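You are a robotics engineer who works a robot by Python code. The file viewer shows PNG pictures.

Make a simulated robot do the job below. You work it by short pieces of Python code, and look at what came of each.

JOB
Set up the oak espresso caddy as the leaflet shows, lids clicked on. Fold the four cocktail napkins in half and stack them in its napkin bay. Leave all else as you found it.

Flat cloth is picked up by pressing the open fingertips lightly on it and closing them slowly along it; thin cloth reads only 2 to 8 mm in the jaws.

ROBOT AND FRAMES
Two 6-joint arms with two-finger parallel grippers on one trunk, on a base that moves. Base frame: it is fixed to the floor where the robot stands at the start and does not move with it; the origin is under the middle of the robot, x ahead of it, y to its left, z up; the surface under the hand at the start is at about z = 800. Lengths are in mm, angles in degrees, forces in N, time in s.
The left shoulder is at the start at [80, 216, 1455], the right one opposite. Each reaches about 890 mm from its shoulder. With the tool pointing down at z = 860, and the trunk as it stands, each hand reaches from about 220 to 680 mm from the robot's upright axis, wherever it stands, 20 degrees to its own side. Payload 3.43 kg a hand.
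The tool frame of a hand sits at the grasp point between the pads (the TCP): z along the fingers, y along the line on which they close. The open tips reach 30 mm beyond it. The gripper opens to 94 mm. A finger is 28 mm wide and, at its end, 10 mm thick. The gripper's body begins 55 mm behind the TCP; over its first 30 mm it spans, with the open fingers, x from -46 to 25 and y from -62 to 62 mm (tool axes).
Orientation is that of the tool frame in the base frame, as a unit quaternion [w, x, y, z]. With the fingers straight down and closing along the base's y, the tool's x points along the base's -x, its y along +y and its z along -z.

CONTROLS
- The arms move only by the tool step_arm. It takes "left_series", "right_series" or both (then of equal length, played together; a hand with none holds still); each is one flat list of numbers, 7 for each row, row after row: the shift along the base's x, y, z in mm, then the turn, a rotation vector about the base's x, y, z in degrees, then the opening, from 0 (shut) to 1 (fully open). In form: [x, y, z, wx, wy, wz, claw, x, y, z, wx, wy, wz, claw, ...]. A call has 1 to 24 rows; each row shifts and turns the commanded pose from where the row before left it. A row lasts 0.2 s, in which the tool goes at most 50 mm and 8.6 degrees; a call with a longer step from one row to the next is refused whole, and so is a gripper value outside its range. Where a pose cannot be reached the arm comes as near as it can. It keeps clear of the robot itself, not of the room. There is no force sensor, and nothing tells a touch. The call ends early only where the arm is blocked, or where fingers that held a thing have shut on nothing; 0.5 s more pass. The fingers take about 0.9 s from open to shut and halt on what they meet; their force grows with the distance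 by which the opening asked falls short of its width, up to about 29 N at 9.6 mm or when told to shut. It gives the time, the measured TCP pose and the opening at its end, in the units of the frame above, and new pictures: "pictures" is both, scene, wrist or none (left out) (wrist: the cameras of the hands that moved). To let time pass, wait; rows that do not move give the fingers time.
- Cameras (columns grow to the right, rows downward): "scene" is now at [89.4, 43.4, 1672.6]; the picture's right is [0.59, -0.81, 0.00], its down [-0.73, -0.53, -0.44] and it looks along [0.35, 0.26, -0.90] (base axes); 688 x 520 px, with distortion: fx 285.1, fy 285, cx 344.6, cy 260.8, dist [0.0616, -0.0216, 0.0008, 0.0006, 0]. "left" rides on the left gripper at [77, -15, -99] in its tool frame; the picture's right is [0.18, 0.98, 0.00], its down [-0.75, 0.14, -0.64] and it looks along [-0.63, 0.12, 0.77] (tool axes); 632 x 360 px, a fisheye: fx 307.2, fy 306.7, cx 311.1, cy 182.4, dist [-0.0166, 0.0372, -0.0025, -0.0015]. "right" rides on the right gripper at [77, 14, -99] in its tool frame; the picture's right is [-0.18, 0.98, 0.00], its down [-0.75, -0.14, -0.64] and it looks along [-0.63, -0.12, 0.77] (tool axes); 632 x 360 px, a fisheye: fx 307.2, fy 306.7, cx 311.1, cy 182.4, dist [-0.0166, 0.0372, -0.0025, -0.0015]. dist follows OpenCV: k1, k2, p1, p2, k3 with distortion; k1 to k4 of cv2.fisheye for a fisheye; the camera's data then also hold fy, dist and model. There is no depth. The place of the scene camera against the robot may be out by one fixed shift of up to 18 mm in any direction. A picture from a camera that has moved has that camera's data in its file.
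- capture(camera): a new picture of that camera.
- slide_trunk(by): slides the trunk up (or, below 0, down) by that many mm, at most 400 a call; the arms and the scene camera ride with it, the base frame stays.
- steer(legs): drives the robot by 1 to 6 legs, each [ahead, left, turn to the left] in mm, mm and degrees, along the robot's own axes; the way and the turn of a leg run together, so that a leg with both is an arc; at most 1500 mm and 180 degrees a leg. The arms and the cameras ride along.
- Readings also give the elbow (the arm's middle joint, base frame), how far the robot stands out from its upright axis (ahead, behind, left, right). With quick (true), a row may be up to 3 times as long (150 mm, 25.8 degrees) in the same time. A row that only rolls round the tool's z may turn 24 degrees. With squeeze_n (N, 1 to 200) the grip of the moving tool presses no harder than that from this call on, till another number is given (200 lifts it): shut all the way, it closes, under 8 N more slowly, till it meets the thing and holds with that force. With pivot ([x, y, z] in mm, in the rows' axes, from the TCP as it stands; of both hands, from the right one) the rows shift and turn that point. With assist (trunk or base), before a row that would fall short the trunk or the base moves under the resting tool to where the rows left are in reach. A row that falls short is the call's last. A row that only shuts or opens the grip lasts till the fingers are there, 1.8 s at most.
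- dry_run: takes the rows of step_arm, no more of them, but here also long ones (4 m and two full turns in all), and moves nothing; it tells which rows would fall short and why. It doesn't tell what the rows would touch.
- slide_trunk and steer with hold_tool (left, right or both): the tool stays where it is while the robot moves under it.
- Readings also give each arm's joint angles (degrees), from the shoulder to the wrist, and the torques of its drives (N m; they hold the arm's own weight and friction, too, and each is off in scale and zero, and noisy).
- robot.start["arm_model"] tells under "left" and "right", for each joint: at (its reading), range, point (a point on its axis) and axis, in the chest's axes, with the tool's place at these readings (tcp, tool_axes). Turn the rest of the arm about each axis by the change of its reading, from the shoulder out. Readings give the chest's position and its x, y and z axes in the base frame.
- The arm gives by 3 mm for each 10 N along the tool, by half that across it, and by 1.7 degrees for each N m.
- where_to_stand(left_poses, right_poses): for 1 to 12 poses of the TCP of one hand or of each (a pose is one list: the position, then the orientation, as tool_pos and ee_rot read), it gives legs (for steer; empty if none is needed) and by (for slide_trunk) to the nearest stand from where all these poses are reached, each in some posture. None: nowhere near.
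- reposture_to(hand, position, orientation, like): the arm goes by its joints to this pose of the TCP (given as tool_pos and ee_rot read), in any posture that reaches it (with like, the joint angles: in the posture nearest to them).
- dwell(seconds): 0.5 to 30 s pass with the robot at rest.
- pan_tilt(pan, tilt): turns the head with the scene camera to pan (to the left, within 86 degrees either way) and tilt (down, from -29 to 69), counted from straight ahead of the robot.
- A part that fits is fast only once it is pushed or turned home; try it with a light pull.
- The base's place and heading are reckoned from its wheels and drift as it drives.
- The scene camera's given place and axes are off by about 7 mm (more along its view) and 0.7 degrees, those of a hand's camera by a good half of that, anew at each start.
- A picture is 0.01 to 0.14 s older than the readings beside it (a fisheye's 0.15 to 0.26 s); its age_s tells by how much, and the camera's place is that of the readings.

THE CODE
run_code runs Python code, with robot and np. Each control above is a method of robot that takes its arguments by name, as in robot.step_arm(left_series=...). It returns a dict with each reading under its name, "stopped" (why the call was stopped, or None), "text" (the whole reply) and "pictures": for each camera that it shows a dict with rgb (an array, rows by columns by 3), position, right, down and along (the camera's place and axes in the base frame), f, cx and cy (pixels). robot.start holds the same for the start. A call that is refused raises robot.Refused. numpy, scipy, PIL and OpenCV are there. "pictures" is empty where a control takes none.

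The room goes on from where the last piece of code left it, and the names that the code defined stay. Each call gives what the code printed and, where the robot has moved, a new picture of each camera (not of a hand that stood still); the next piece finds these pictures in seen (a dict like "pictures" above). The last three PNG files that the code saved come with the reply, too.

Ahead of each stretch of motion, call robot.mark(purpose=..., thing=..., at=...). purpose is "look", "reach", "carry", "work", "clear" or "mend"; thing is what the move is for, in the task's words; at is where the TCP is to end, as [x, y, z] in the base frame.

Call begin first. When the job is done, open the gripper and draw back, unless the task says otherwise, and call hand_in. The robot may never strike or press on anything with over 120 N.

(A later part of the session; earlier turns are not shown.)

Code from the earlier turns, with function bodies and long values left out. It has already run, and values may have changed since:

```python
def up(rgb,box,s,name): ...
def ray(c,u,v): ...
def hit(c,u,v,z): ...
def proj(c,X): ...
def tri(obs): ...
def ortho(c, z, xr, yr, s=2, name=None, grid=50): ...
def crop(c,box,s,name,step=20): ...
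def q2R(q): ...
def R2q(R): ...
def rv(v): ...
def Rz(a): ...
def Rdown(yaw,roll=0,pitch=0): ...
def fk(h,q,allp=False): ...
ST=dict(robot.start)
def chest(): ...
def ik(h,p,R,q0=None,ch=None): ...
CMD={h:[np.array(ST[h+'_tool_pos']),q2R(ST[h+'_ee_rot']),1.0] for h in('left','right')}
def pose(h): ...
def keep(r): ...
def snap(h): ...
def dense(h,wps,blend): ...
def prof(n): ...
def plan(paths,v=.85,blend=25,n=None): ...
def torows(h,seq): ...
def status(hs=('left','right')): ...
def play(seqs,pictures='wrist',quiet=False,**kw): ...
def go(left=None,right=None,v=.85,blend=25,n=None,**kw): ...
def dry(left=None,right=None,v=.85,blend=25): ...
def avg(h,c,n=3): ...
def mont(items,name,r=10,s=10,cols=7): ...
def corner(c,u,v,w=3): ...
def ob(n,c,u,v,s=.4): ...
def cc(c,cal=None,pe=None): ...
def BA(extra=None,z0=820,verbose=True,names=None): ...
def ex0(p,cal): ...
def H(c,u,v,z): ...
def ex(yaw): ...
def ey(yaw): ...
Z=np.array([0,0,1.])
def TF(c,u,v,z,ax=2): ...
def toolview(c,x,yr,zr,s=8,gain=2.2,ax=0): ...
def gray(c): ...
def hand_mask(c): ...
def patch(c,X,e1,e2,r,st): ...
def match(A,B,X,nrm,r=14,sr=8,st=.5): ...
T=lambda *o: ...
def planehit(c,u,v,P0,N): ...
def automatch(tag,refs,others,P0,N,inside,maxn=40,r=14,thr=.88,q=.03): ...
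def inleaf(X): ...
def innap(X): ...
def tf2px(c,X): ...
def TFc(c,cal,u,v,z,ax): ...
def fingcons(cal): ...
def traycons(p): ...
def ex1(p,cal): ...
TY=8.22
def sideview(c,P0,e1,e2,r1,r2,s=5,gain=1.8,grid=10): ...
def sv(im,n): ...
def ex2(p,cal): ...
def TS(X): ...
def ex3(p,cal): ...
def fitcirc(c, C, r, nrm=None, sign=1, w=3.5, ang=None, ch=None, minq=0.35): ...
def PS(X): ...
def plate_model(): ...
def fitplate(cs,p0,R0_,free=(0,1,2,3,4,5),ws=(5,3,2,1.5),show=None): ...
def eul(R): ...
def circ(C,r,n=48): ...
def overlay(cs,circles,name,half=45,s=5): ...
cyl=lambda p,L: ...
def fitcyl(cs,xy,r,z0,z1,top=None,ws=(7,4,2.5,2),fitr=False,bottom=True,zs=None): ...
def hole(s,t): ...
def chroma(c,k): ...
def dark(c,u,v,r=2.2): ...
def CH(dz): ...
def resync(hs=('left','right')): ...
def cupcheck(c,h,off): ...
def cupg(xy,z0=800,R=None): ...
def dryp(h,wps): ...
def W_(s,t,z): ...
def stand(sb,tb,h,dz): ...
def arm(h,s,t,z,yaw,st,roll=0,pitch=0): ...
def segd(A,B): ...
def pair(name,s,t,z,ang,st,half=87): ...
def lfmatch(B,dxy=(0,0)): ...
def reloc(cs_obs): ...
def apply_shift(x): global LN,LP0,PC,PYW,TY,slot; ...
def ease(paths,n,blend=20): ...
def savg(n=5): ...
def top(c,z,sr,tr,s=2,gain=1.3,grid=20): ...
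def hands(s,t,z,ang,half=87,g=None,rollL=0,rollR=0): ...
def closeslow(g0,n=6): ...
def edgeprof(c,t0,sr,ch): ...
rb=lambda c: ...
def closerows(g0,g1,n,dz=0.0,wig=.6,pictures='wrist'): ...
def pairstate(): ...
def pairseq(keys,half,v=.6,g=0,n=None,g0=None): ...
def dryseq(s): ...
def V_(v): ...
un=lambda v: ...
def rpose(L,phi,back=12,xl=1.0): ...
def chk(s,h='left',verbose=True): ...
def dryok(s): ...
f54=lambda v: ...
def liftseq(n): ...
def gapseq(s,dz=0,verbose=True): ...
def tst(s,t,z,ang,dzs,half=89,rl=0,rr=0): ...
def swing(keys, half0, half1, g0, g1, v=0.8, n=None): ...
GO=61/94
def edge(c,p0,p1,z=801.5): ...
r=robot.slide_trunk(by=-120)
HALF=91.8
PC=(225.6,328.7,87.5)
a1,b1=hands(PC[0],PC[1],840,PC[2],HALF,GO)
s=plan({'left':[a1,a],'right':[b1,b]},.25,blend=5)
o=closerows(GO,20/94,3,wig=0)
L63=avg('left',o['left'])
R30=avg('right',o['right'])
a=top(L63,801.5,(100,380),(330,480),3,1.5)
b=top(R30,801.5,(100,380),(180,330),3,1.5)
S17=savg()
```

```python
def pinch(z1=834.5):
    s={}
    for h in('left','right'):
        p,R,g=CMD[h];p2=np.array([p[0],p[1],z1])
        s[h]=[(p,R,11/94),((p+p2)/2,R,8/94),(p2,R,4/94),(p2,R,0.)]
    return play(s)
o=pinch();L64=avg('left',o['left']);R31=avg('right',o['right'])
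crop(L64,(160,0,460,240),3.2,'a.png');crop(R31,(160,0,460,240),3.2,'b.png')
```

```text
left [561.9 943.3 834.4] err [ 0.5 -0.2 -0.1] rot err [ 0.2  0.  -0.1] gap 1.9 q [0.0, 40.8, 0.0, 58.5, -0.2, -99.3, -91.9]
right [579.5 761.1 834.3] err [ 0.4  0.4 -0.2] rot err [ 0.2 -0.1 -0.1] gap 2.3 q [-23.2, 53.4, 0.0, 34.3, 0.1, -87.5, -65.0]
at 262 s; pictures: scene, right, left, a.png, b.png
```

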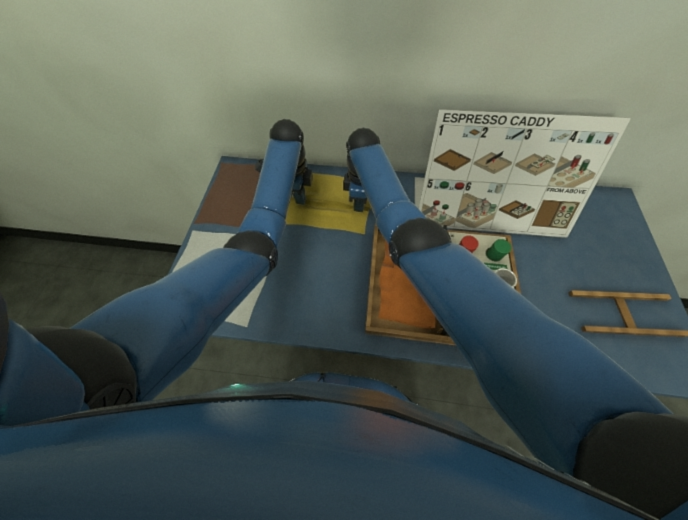

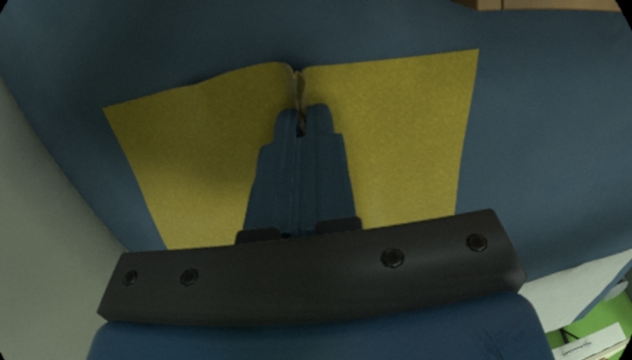

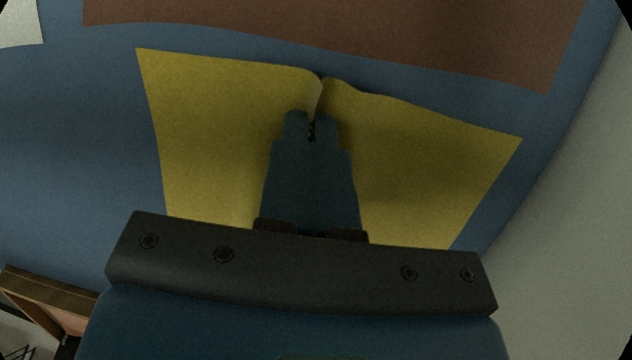

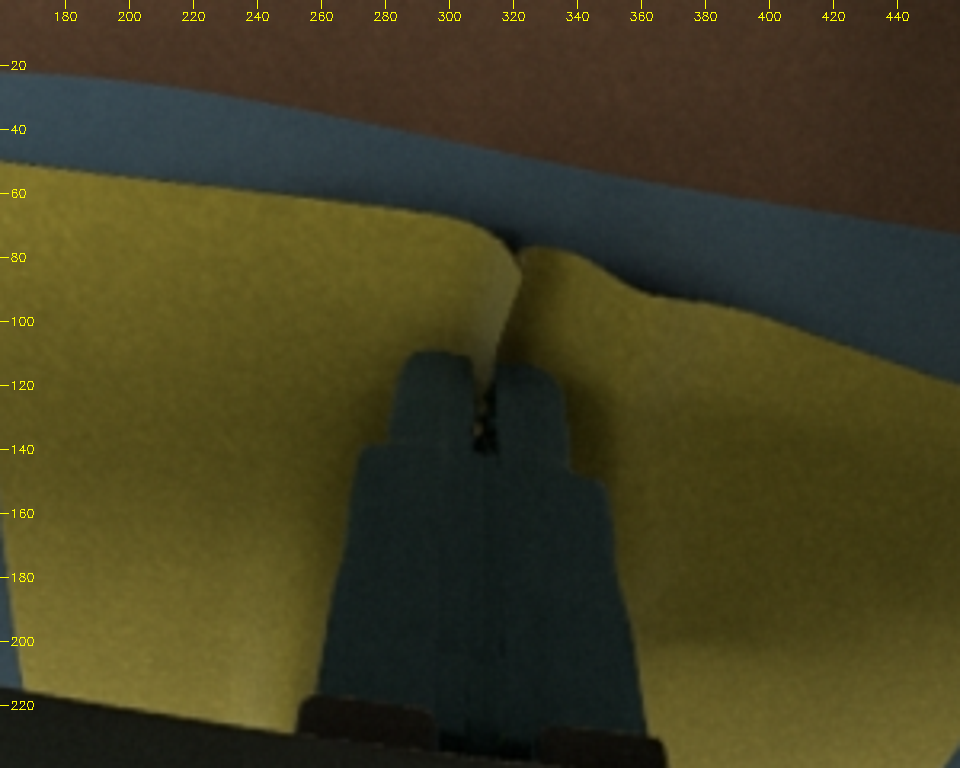

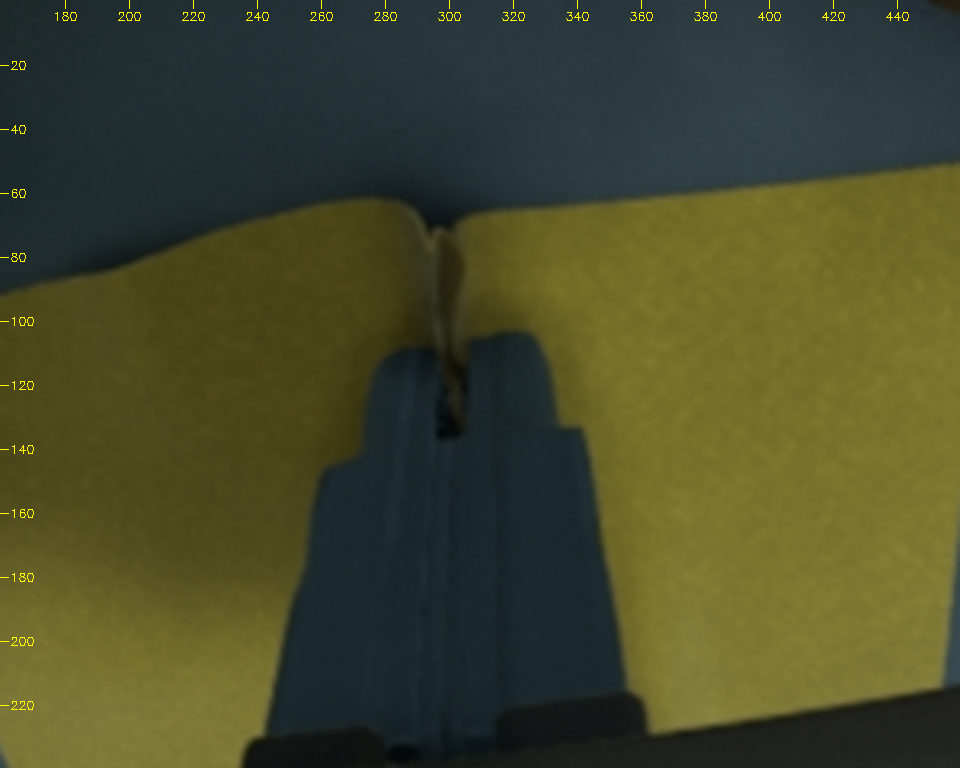

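```python
a=top(L64,801.5,(100,380),(330,480),3,1.5);b=top(R31,801.5,(100,380),(180,330),3,1.5)
sv(np.hstack([a,b]),'b.png')
print(edge(L64,(125,420),(165,420)),edge(L64,(335,420),(365,420)),edge(R31,(120,237),(160,237)),edge(R31,(310,237),(350,237)))
crop(R31,(270,50,330,145),10,'a.png',10)
S18=savg();crop(S18,(275,160,385,245),9,'c.png',10)
```

```text
(array([145.6, 420. ]), 5.72) (array([354.7, 420. ]), 4.12) (array([137.6, 237. ]), 7.01) (array([330.4, 237. ]), 4.22)
at 262 s; pictures: b.png, a.png, c.png
```

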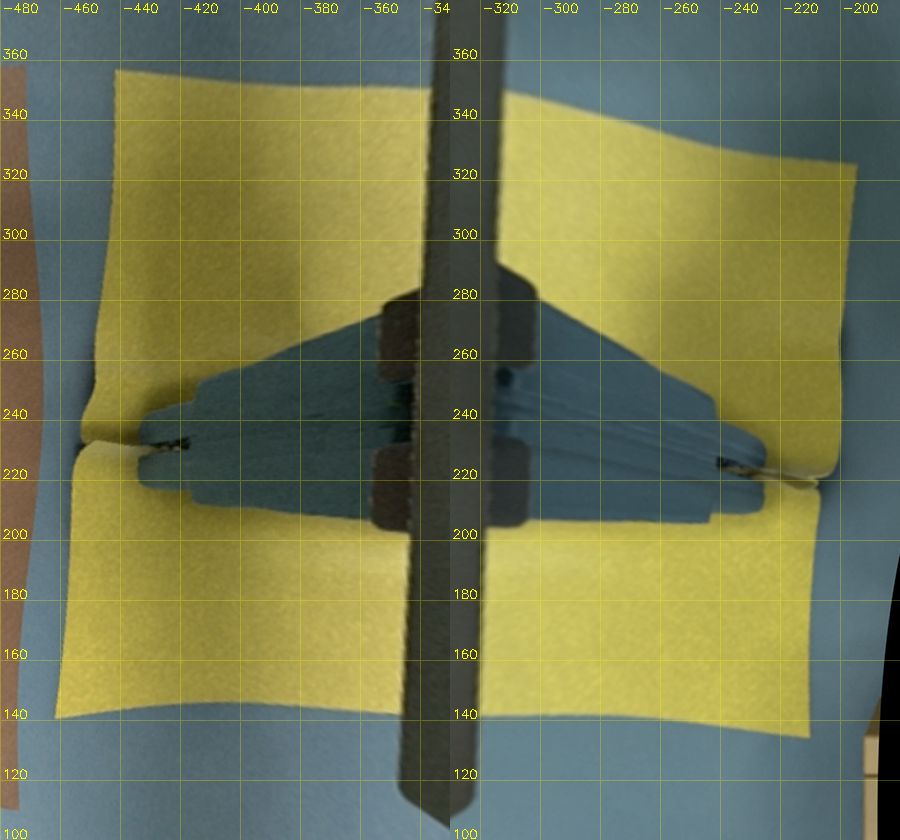

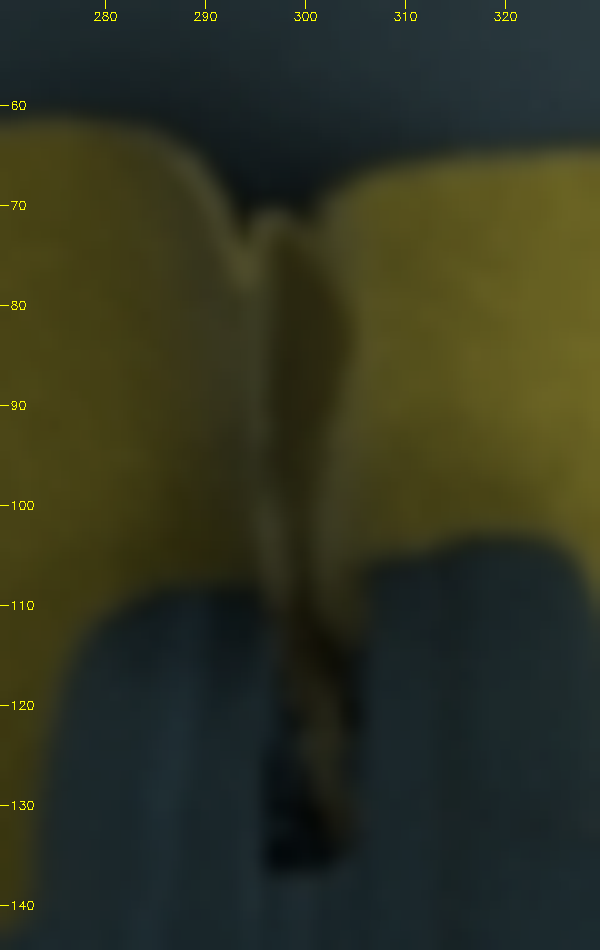

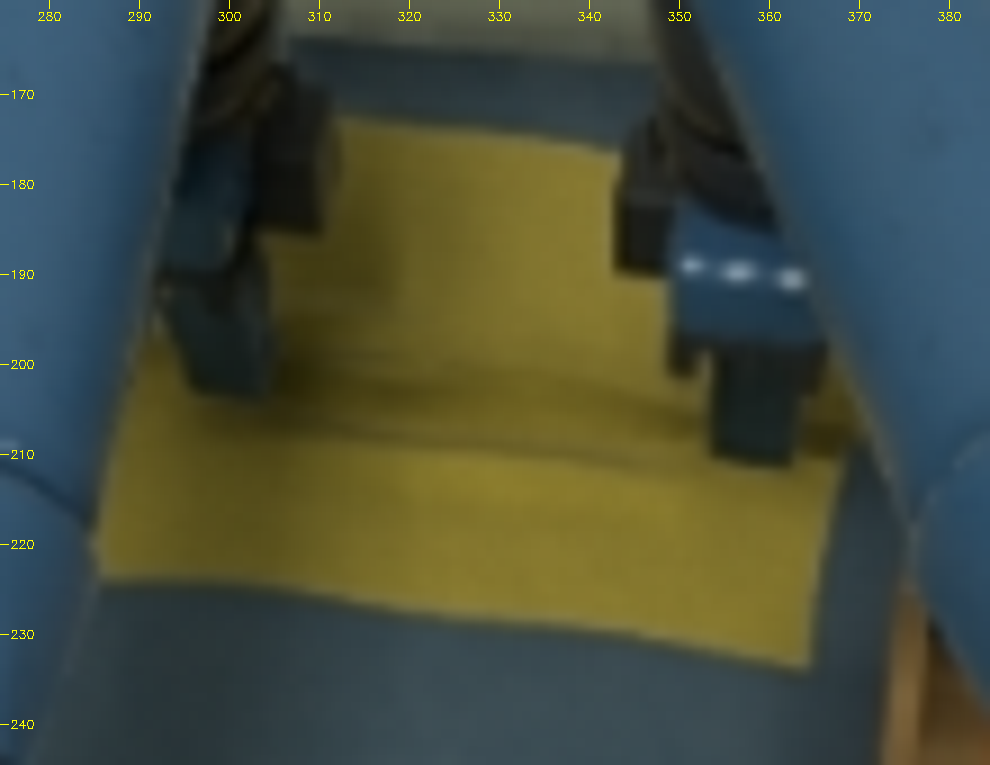

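```python
robot.mark(purpose='mend',thing='yellow napkin',at=[float(x) for x in CMD['right'][0]])
a1,b1=hands(PC[0],PC[1],832,PC[2],HALF,7/94,.4,.15);a,b=hands(PC[0],PC[1],828.6,PC[2],HALF,8/94,.4,.15)
s={'left':[a1,a,(a[0],a[1],28/94),(a[0],a[1],48/94)],'right':[b1,b,(b[0],b[1],36/94),(b[0],b[1],64/94)]}
o=play(s);L65=avg('left',o['left']);R32=avg('right',o['right'])
a_=top(L65,801.5,(90,390),(330,480),3,1.5);b_=top(R32,801.5,(90,390),(180,330),3,1.5)
sv(np.hstack([a_,b_]),'b.png')
crop(L65,(160,0,460,240),2.5,'a.png');crop(R32,(160,0,460,240),2.5,'c.png')
```

```text
left [560.4 943.  831.4] err [-1.  -0.5  2.8] rot err [ 0.3 -0.3 -0.1] gap 47.7 q [0.0, 40.7, 0.0, 57.8, -0.2, -98.7, -91.9]
right [579.4 761.3 831.2] err [0.3 0.6 2.6] rot err [ 0.3 -0.2 -0. ] gap 63.4 q [-23.2, 54.3, 0.0, 31.8, 0.1, -86.0, -65.0]
at 264 s; pictures: scene, right, left, b.png, a.png, c.png
```

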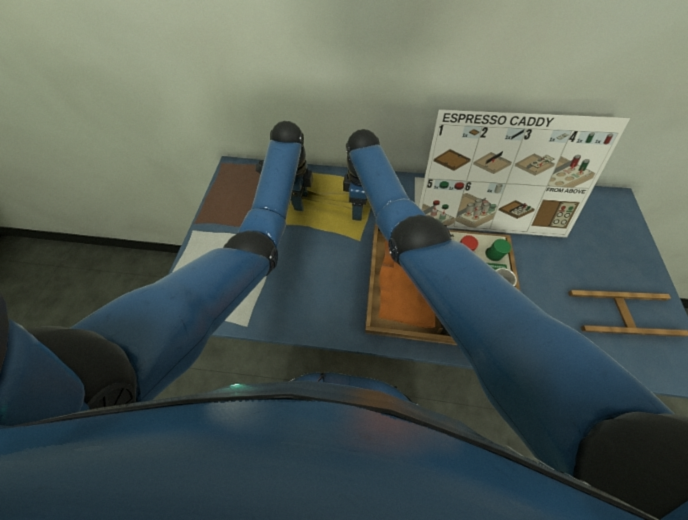

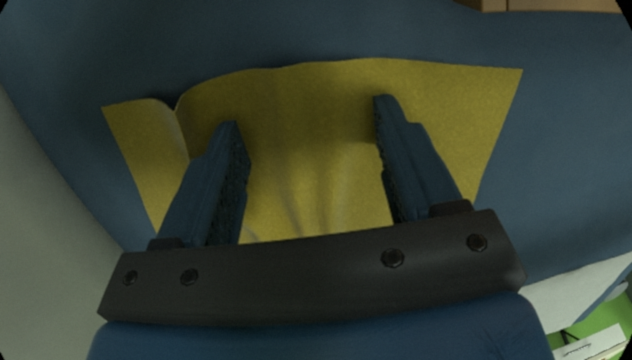

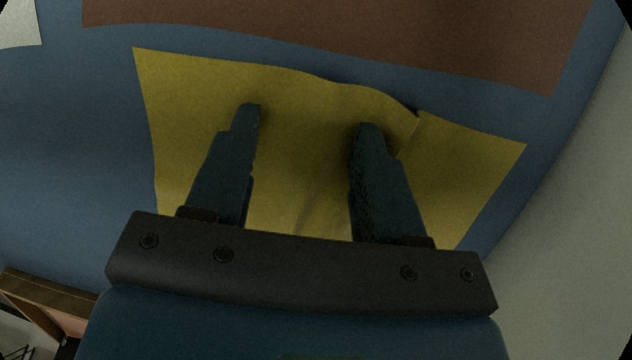

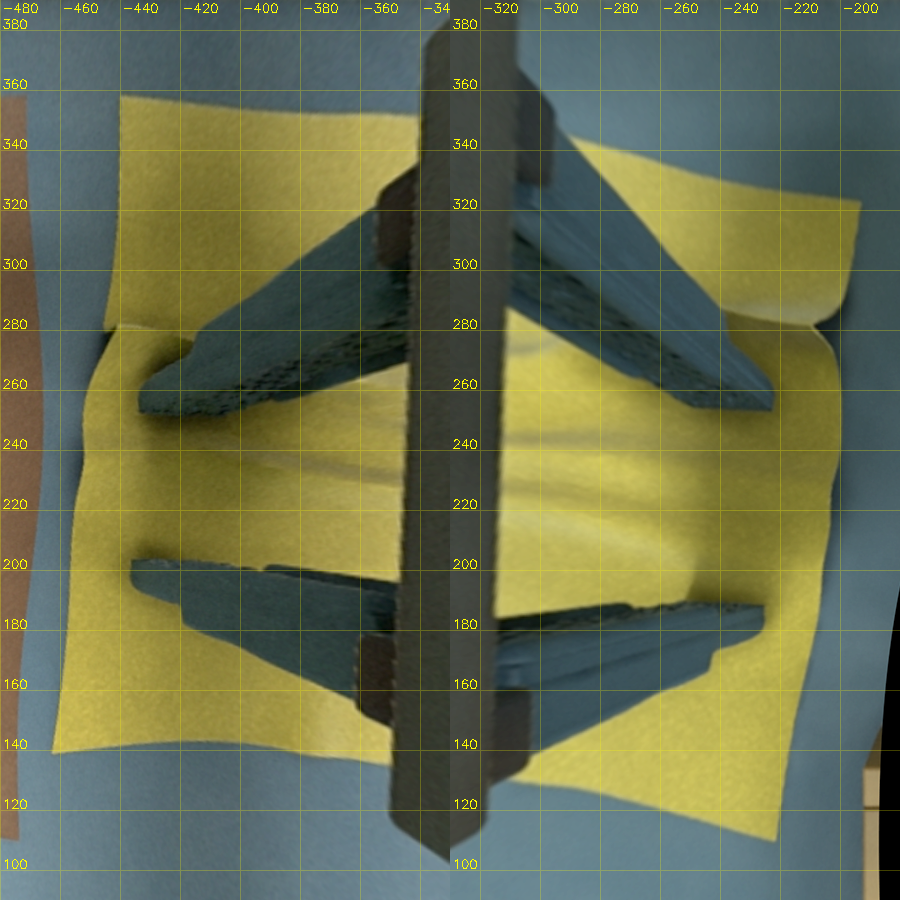

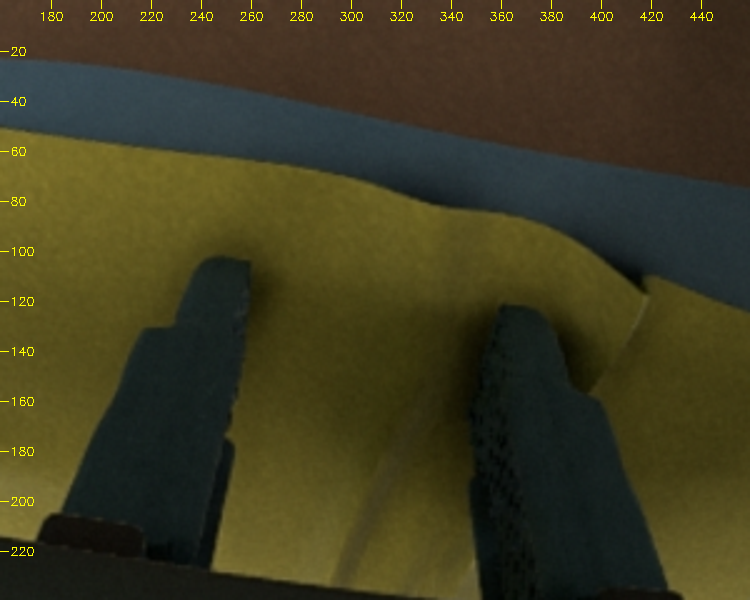

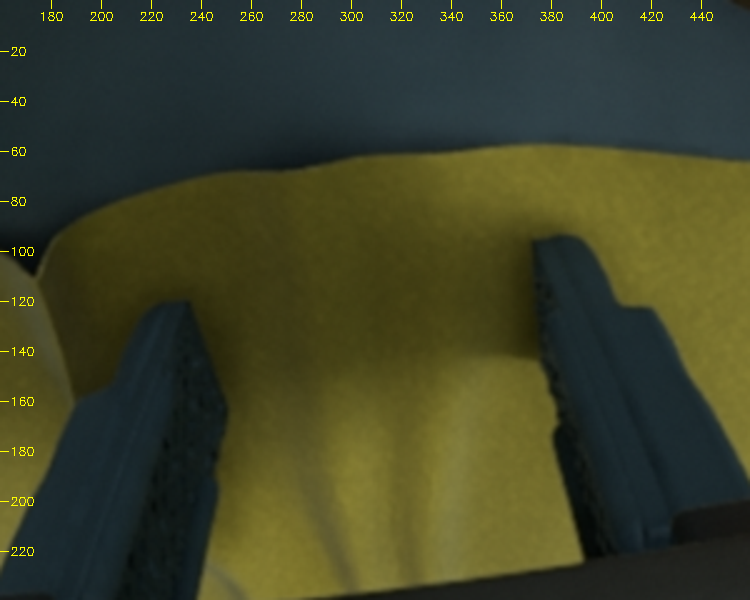

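```python
eL=(W_(229.6-44,420.5,829.4),Rdown(TY+87.5-180),48/94);eR=(W_(221.7-36,237,829.4),Rdown(TY+87.5),64/94)
s=plan({'left':[eL],'right':[eR]},.14)
if dryok(s):
    robot.mark(purpose='mend',thing='yellow napkin',at=[float(x) for x in eR[0]])
    o=play(s);L66=avg('left',o['left']);R33=avg('right',o['right'])
    a_=top(L66,801.5,(60,390),(330,480),3,1.5);b_=top(R33,801.5,(60,390),(180,330),3,1.5)
    sv(np.hstack([a_,b_]),'b.png')
    S19=savg();crop(S19,(275,160,385,260),8,'c.png',10)
```

```text
9 rows: every row is in reach
left [519.3 937.3 831.5] err [ 1.4 -0.1  2.1] rot err [ 0.3 -0.4 -0.1] gap 47.9 q [-0.1, 32.1, 0.0, 73.3, -0.2, -105.0, -91.9]
right [544.9 755.8 831.1] err [1.3 0.1 1.7] rot err [ 0.1 -0.1 -0. ] gap 63.6 q [-24.5, 43.8, 0.0, 52.3, 0.1, -96.0, -63.7]
at 266 s; pictures: scene, right, left, b.png, c.png
```

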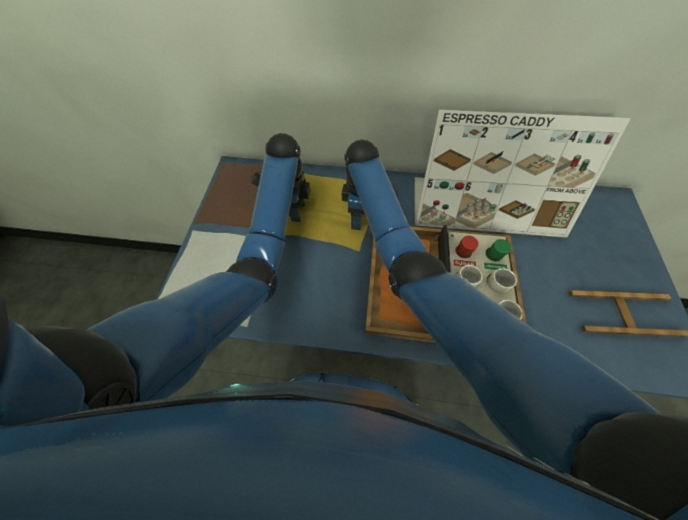

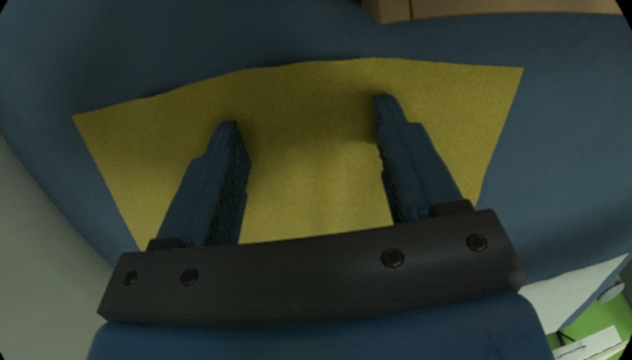

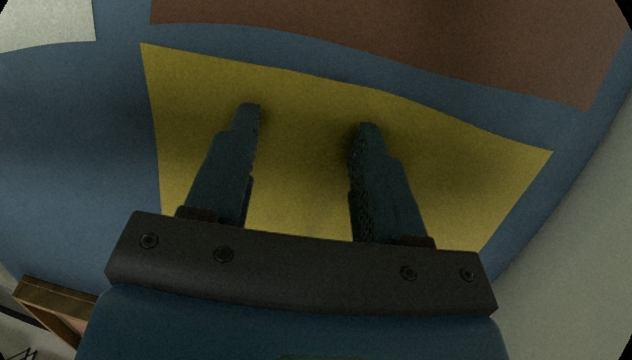

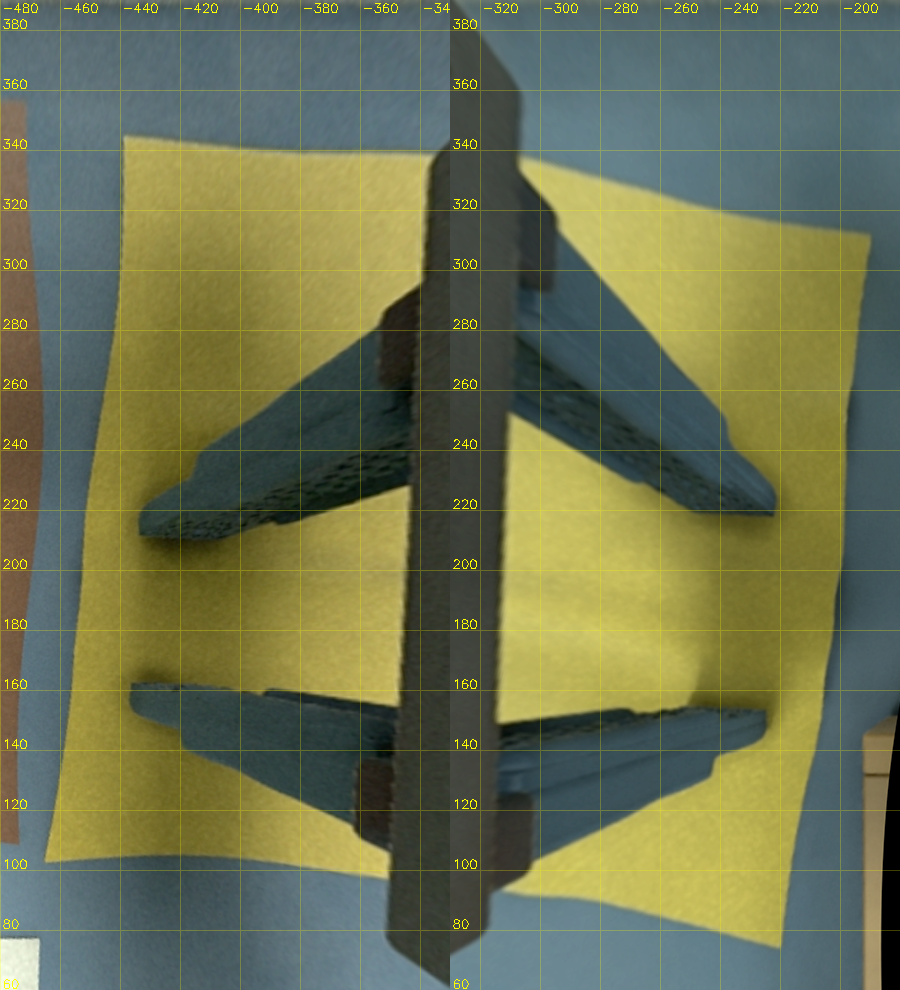

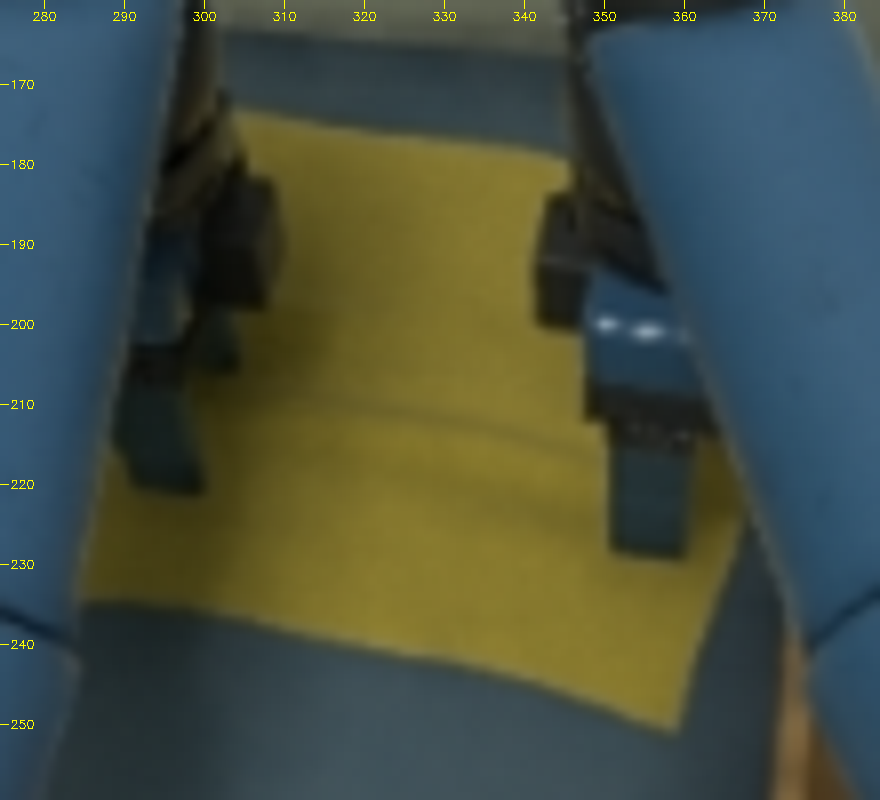

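```python
def halves(cl,cr,pl,pr,verbose=True,rng=(60,150)):
    out=[]
    for c,p in((cl,pl),(cr,pr)):
        n=edge(c,(p[0]-rng[1],p[1]),(p[0]-rng[0],p[1]))[0][0];f=edge(c,(p[0]+rng[0],p[1]),(p[0]+rng[1],p[1]))[0][0];out.append((n,f))
    if verbose: print('near/far edges L',out[0],'R',out[1],'| from centre L',round(pl[0]-out[0][0],1),round(out[0][1]-pl[0],1),'R',round(pr[0]-out[1][0],1),round(out[1][1]-pr[0],1))
    return out
PL,PRr=(222,418),(200,235)
halves(L66,R33,PL,PRr)
def setpair(PL,PRr):
    global PC,HALF
    d_=np.array(PL)-np.array(PRr);PC=((PL[0]+PRr[0])/2,(PL[1]+PRr[1])/2,float(np.degrees(np.arctan2(d_[1],d_[0]))));HALF=float(np.linalg.norm(d_)/2);print(PC,HALF)
setpair(PL,PRr);GO=64/94
a,b=hands(PC[0],PC[1],828.9,PC[2],HALF,GO,.28,.1);a1,b1=hands(PC[0],PC[1],842,PC[2],HALF,GO,.28,.1)
uL=(CMD['left'][0]+Z*13,CMD['left'][1],CMD['left'][2]);uR=(CMD['right'][0]+Z*13,CMD['right'][1],CMD['right'][2])
s=plan({'left':[uL,a1,a],'right':[uR,b1,b]},.2,blend=5)
if dryok(s):
    robot.mark(purpose='work',thing='fold the yellow napkin',at=[float(x) for x in b[0]])
    s['left']+=[a,(a[0],a[1],50/94)];s['right']+=[b,(b[0],b[1],50/94)]
    o=play(s);L67=avg('left',o['left']);R34=avg('right',o['right']);halves(L67,R34,PL,PRr)
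    a_=top(L67,801.5,(60,390),(330,480),3,1.5);b_=top(R34,801.5,(60,390),(180,330),3,1.5)
    sv(np.hstack([a_,b_]),'b.png')
```

```text
near/far edges L (np.float64(105.1), np.float64(342.7)) R (np.float64(78.1), np.float64(318.7)) | from centre L 116.9 120.7 R 121.9 118.7
(211.0, 326.5, 83.14488101989946) 92.15883028771579
9 rows: every row is in reach
left [554.1 939.8 831.4] err [-0.1 -0.2  2.5] rot err [ 0.2 -0.3  0.3] gap 50.0 q [-0.3, 39.2, 0.0, 60.6, -0.2, -99.9, -95.6]
right [557.4 755.8 831.1] err [-0.6  0.   2.2] rot err [ 0.2 -0.1 -0.2] gap 50.6 q [-23.9, 46.8, 0.0, 46.4, 0.1, -93.2, -59.9]
near/far edges L (np.float64(105.6), np.float64(342.2)) R (np.float64(79.8), np.float64(313.4)) | from centre L 116.4 120.2 R 120.2 113.4
at 269 s; pictures: scene, right, left, b.png
```

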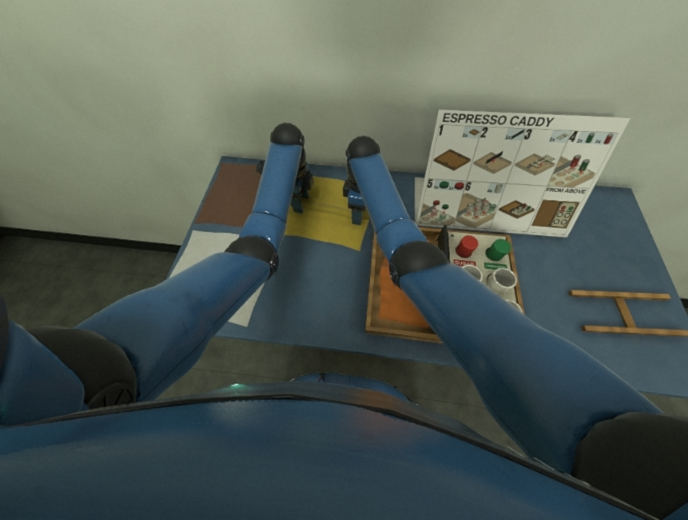

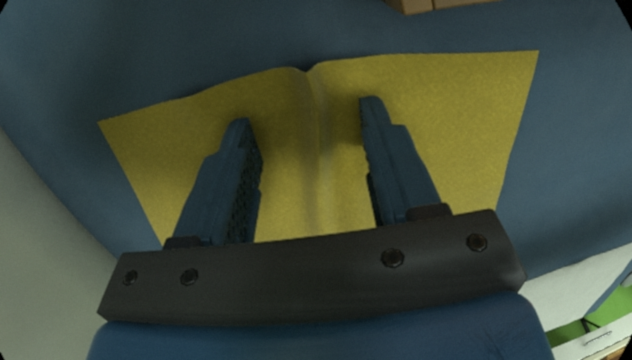

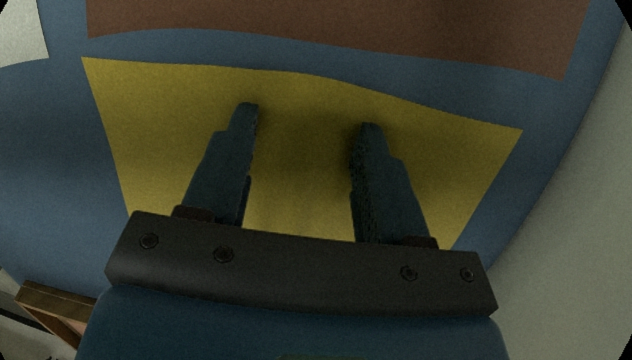

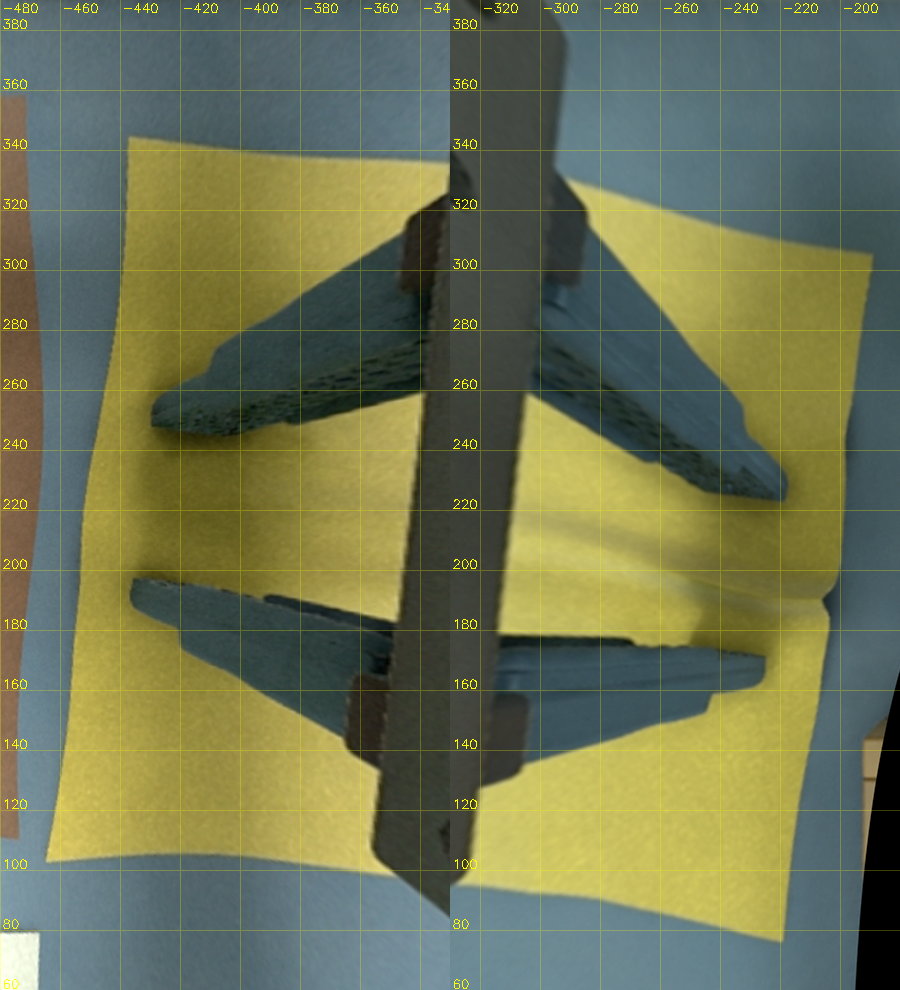

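```python
o=closerows(50/94,36/94,1,wig=0);L68=avg('left',o['left']);R35=avg('right',o['right']);halves(L68,R35,PL,PRr)
a_=top(L68,801.5,(60,390),(330,480),3,1.5);b_=top(R35,801.5,(60,390),(180,330),3,1.5)
sv(np.hstack([a_,b_]),'b.png')
```

```text
left [554.5 939.7 831.4] err [ 0.3 -0.3  2.5] rot err [ 0.2 -0.1  0.1] gap 34.0 q [-0.3, 39.4, 0.0, 60.4, -0.3, -99.9, -95.7]
right [557.6 756.1 831.1] err [-0.4  0.3  2.2] rot err [ 0.1 -0.2 -0. ] gap 36.1 q [-23.9, 46.9, 0.0, 46.4, 0.0, -93.2, -59.9]
took 1.3000000000000114
near/far edges L (np.float64(106.1), np.float64(338.9)) R (np.float64(86.6), np.float64(307.1)) | from centre L 115.9 116.9 R 113.4 107.1
at 270 s; pictures: scene, right, left, b.png
```

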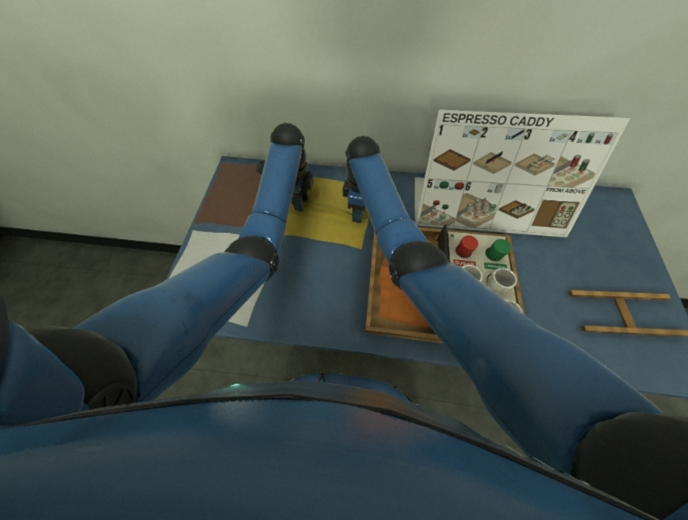

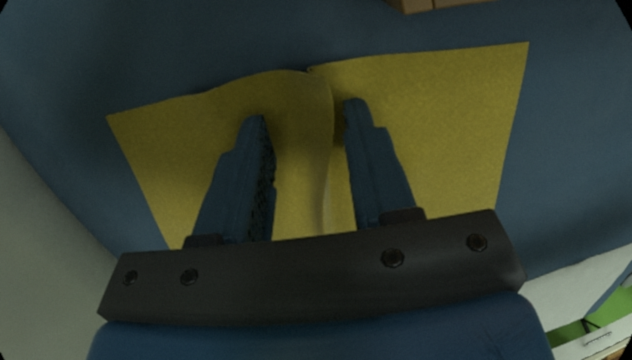

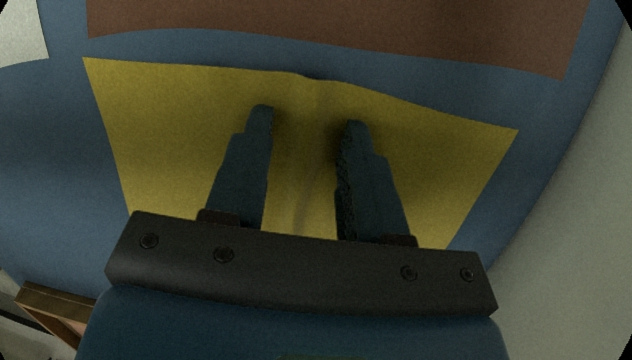

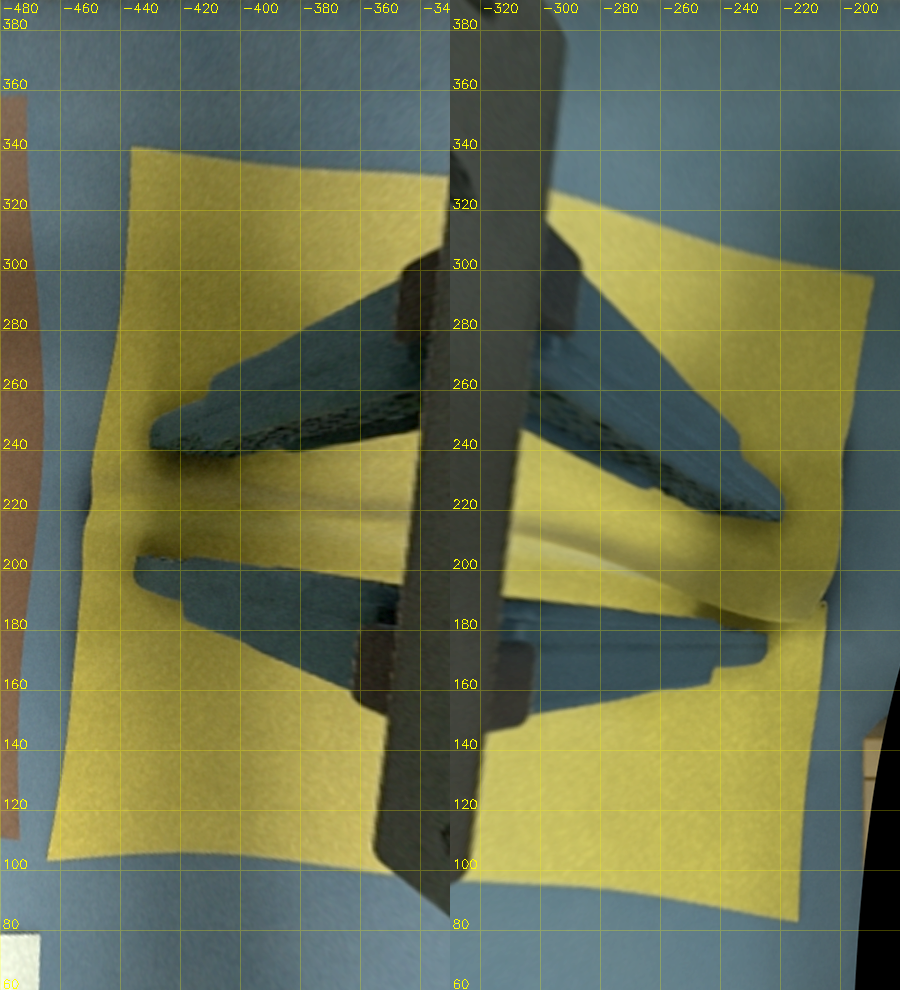

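```python
pl,Rl,_=CMD['left'];pr,Rr,_=CMD['right'];pr2=np.array([pr[0],pr[1],834.6])
s={'left':[(pl,Rl,33/94),(pl,Rl,29/94),(pl,Rl,24/94),(pl,Rl,19/94)],'right':[((pr+pr2)/2,Rr,36/94),(pr2,Rr,33/94),(pr2,Rr,26/94),(pr2,Rr,19/94)]}
s={h:[v[0],v[1],v[3]] for h,v in s.items()}
o=play(s);L69=avg('left',o['left']);R36=avg('right',o['right']);halves(L69,R36,PL,PRr)
crop(L69,(160,0,460,240),3.2,'a.png');crop(R36,(160,0,460,240),3.2,'b.png')
```

```text
left [554.9 939.4 831.4] err [ 0.7 -0.6  2.5] rot err [ 0.3 -0.4  0.1] gap 17.8 q [-0.3, 39.1, 0.0, 61.0, -0.3, -99.9, -95.7]
right [557.9 755.2 834.4] err [-0.1 -0.6 -0.2] rot err [ 0.1 -0.2 -0. ] gap 19.1 q [-23.8, 46.6, 0.0, 47.5, 0.0, -94.0, -60.0]
near/far edges L (np.float64(106.3), np.float64(331.6)) R (np.float64(86.4), np.float64(306.1)) | from centre L 115.7 109.6 R 113.6 106.1
at 271 s; pictures: scene, right, left, a.png, b.png
```

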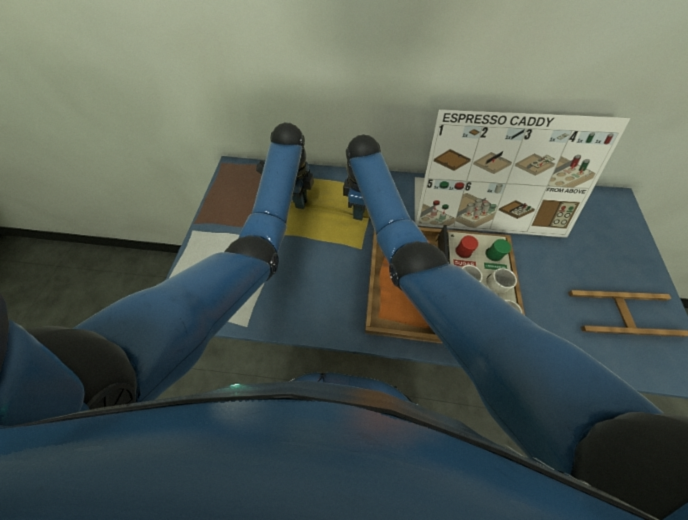

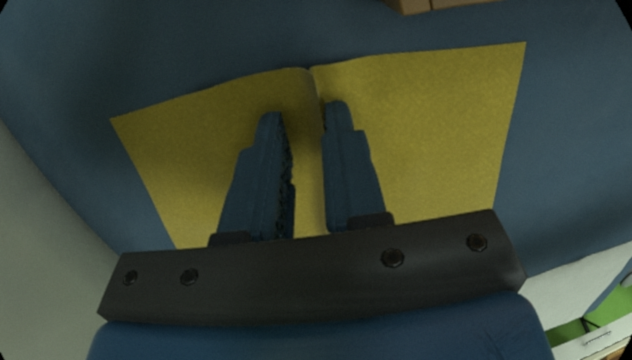

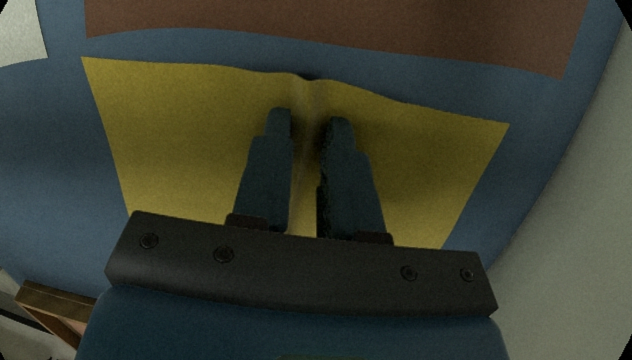

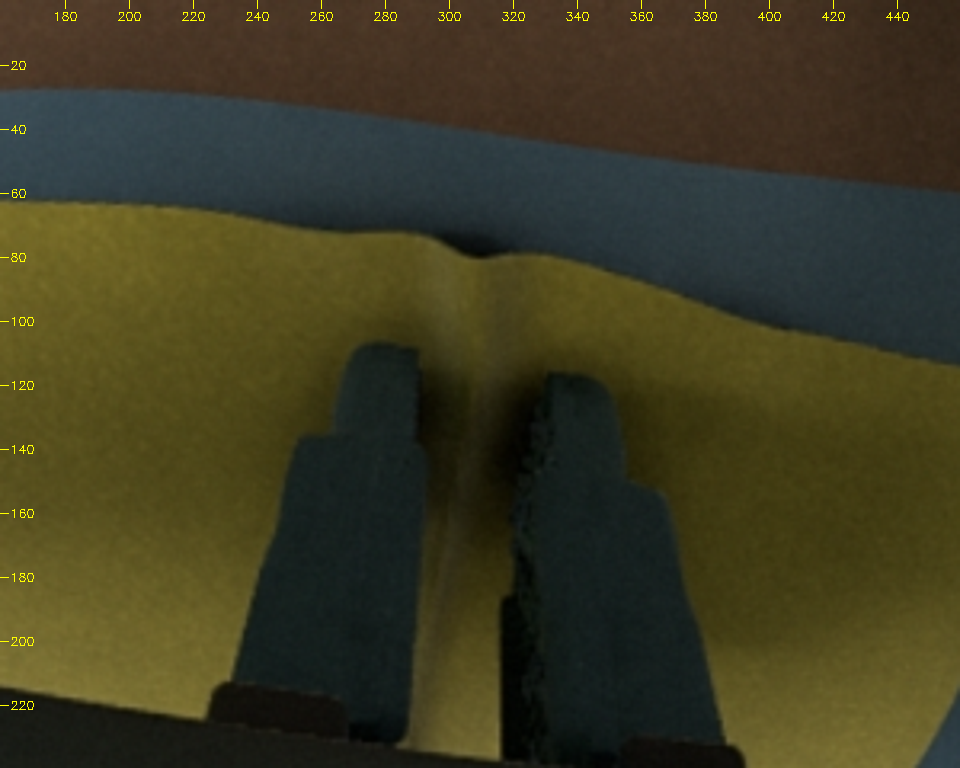

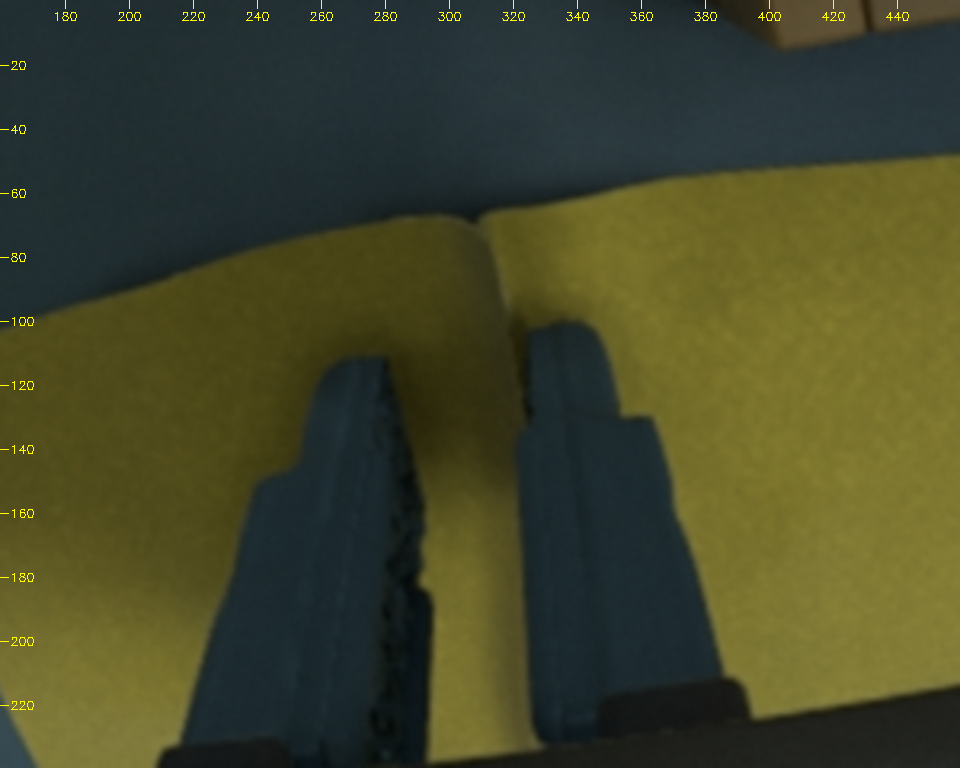

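```python
pl,Rl,_=CMD['left'];pr,Rr,_=CMD['right'];pr2=np.array([pr[0],pr[1],829.4])
Rl2=hands(PC[0],PC[1],829,PC[2],HALF,0,.1,.1)[0][1]
s={'left':[(pl,Rl2,19/94),(pl,Rl2,19/94),(pl,Rl2,9/94)],'right':[(pr2,Rr,19/94),(pr2,Rr,19/94),(pr2,Rr,9/94)]}
o=play(s);L70=avg('left',o['left']);R37=avg('right',o['right']);halves(L70,R37,PL,PRr)
crop(L70,(220,30,400,200),5,'a.png');crop(R37,(220,30,400,200),5,'b.png')
S20=savg();crop(S20,(275,160,385,260),8,'c.png',10)
```

```text
left [553.6 939.4 831.4] err [-0.6 -0.6  2.5] rot err [ 0.2 -0.1 -0. ] gap 8.0 q [-0.2, 39.1, 0.0, 60.8, -0.1, -99.9, -95.8]
right [557.1 755.3 831.1] err [-0.9 -0.5  1.7] rot err [ 0.  -0.3 -0. ] gap 8.8 q [-23.9, 46.8, 0.0, 46.5, 0.0, -93.3, -60.0]
near/far edges L (np.float64(109.4), np.float64(331.6)) R (np.float64(87.4), np.float64(306.1)) | from centre L 112.6 109.6 R 112.6 106.1
at 273 s; pictures: scene, right, left, a.png, b.png, c.png
```

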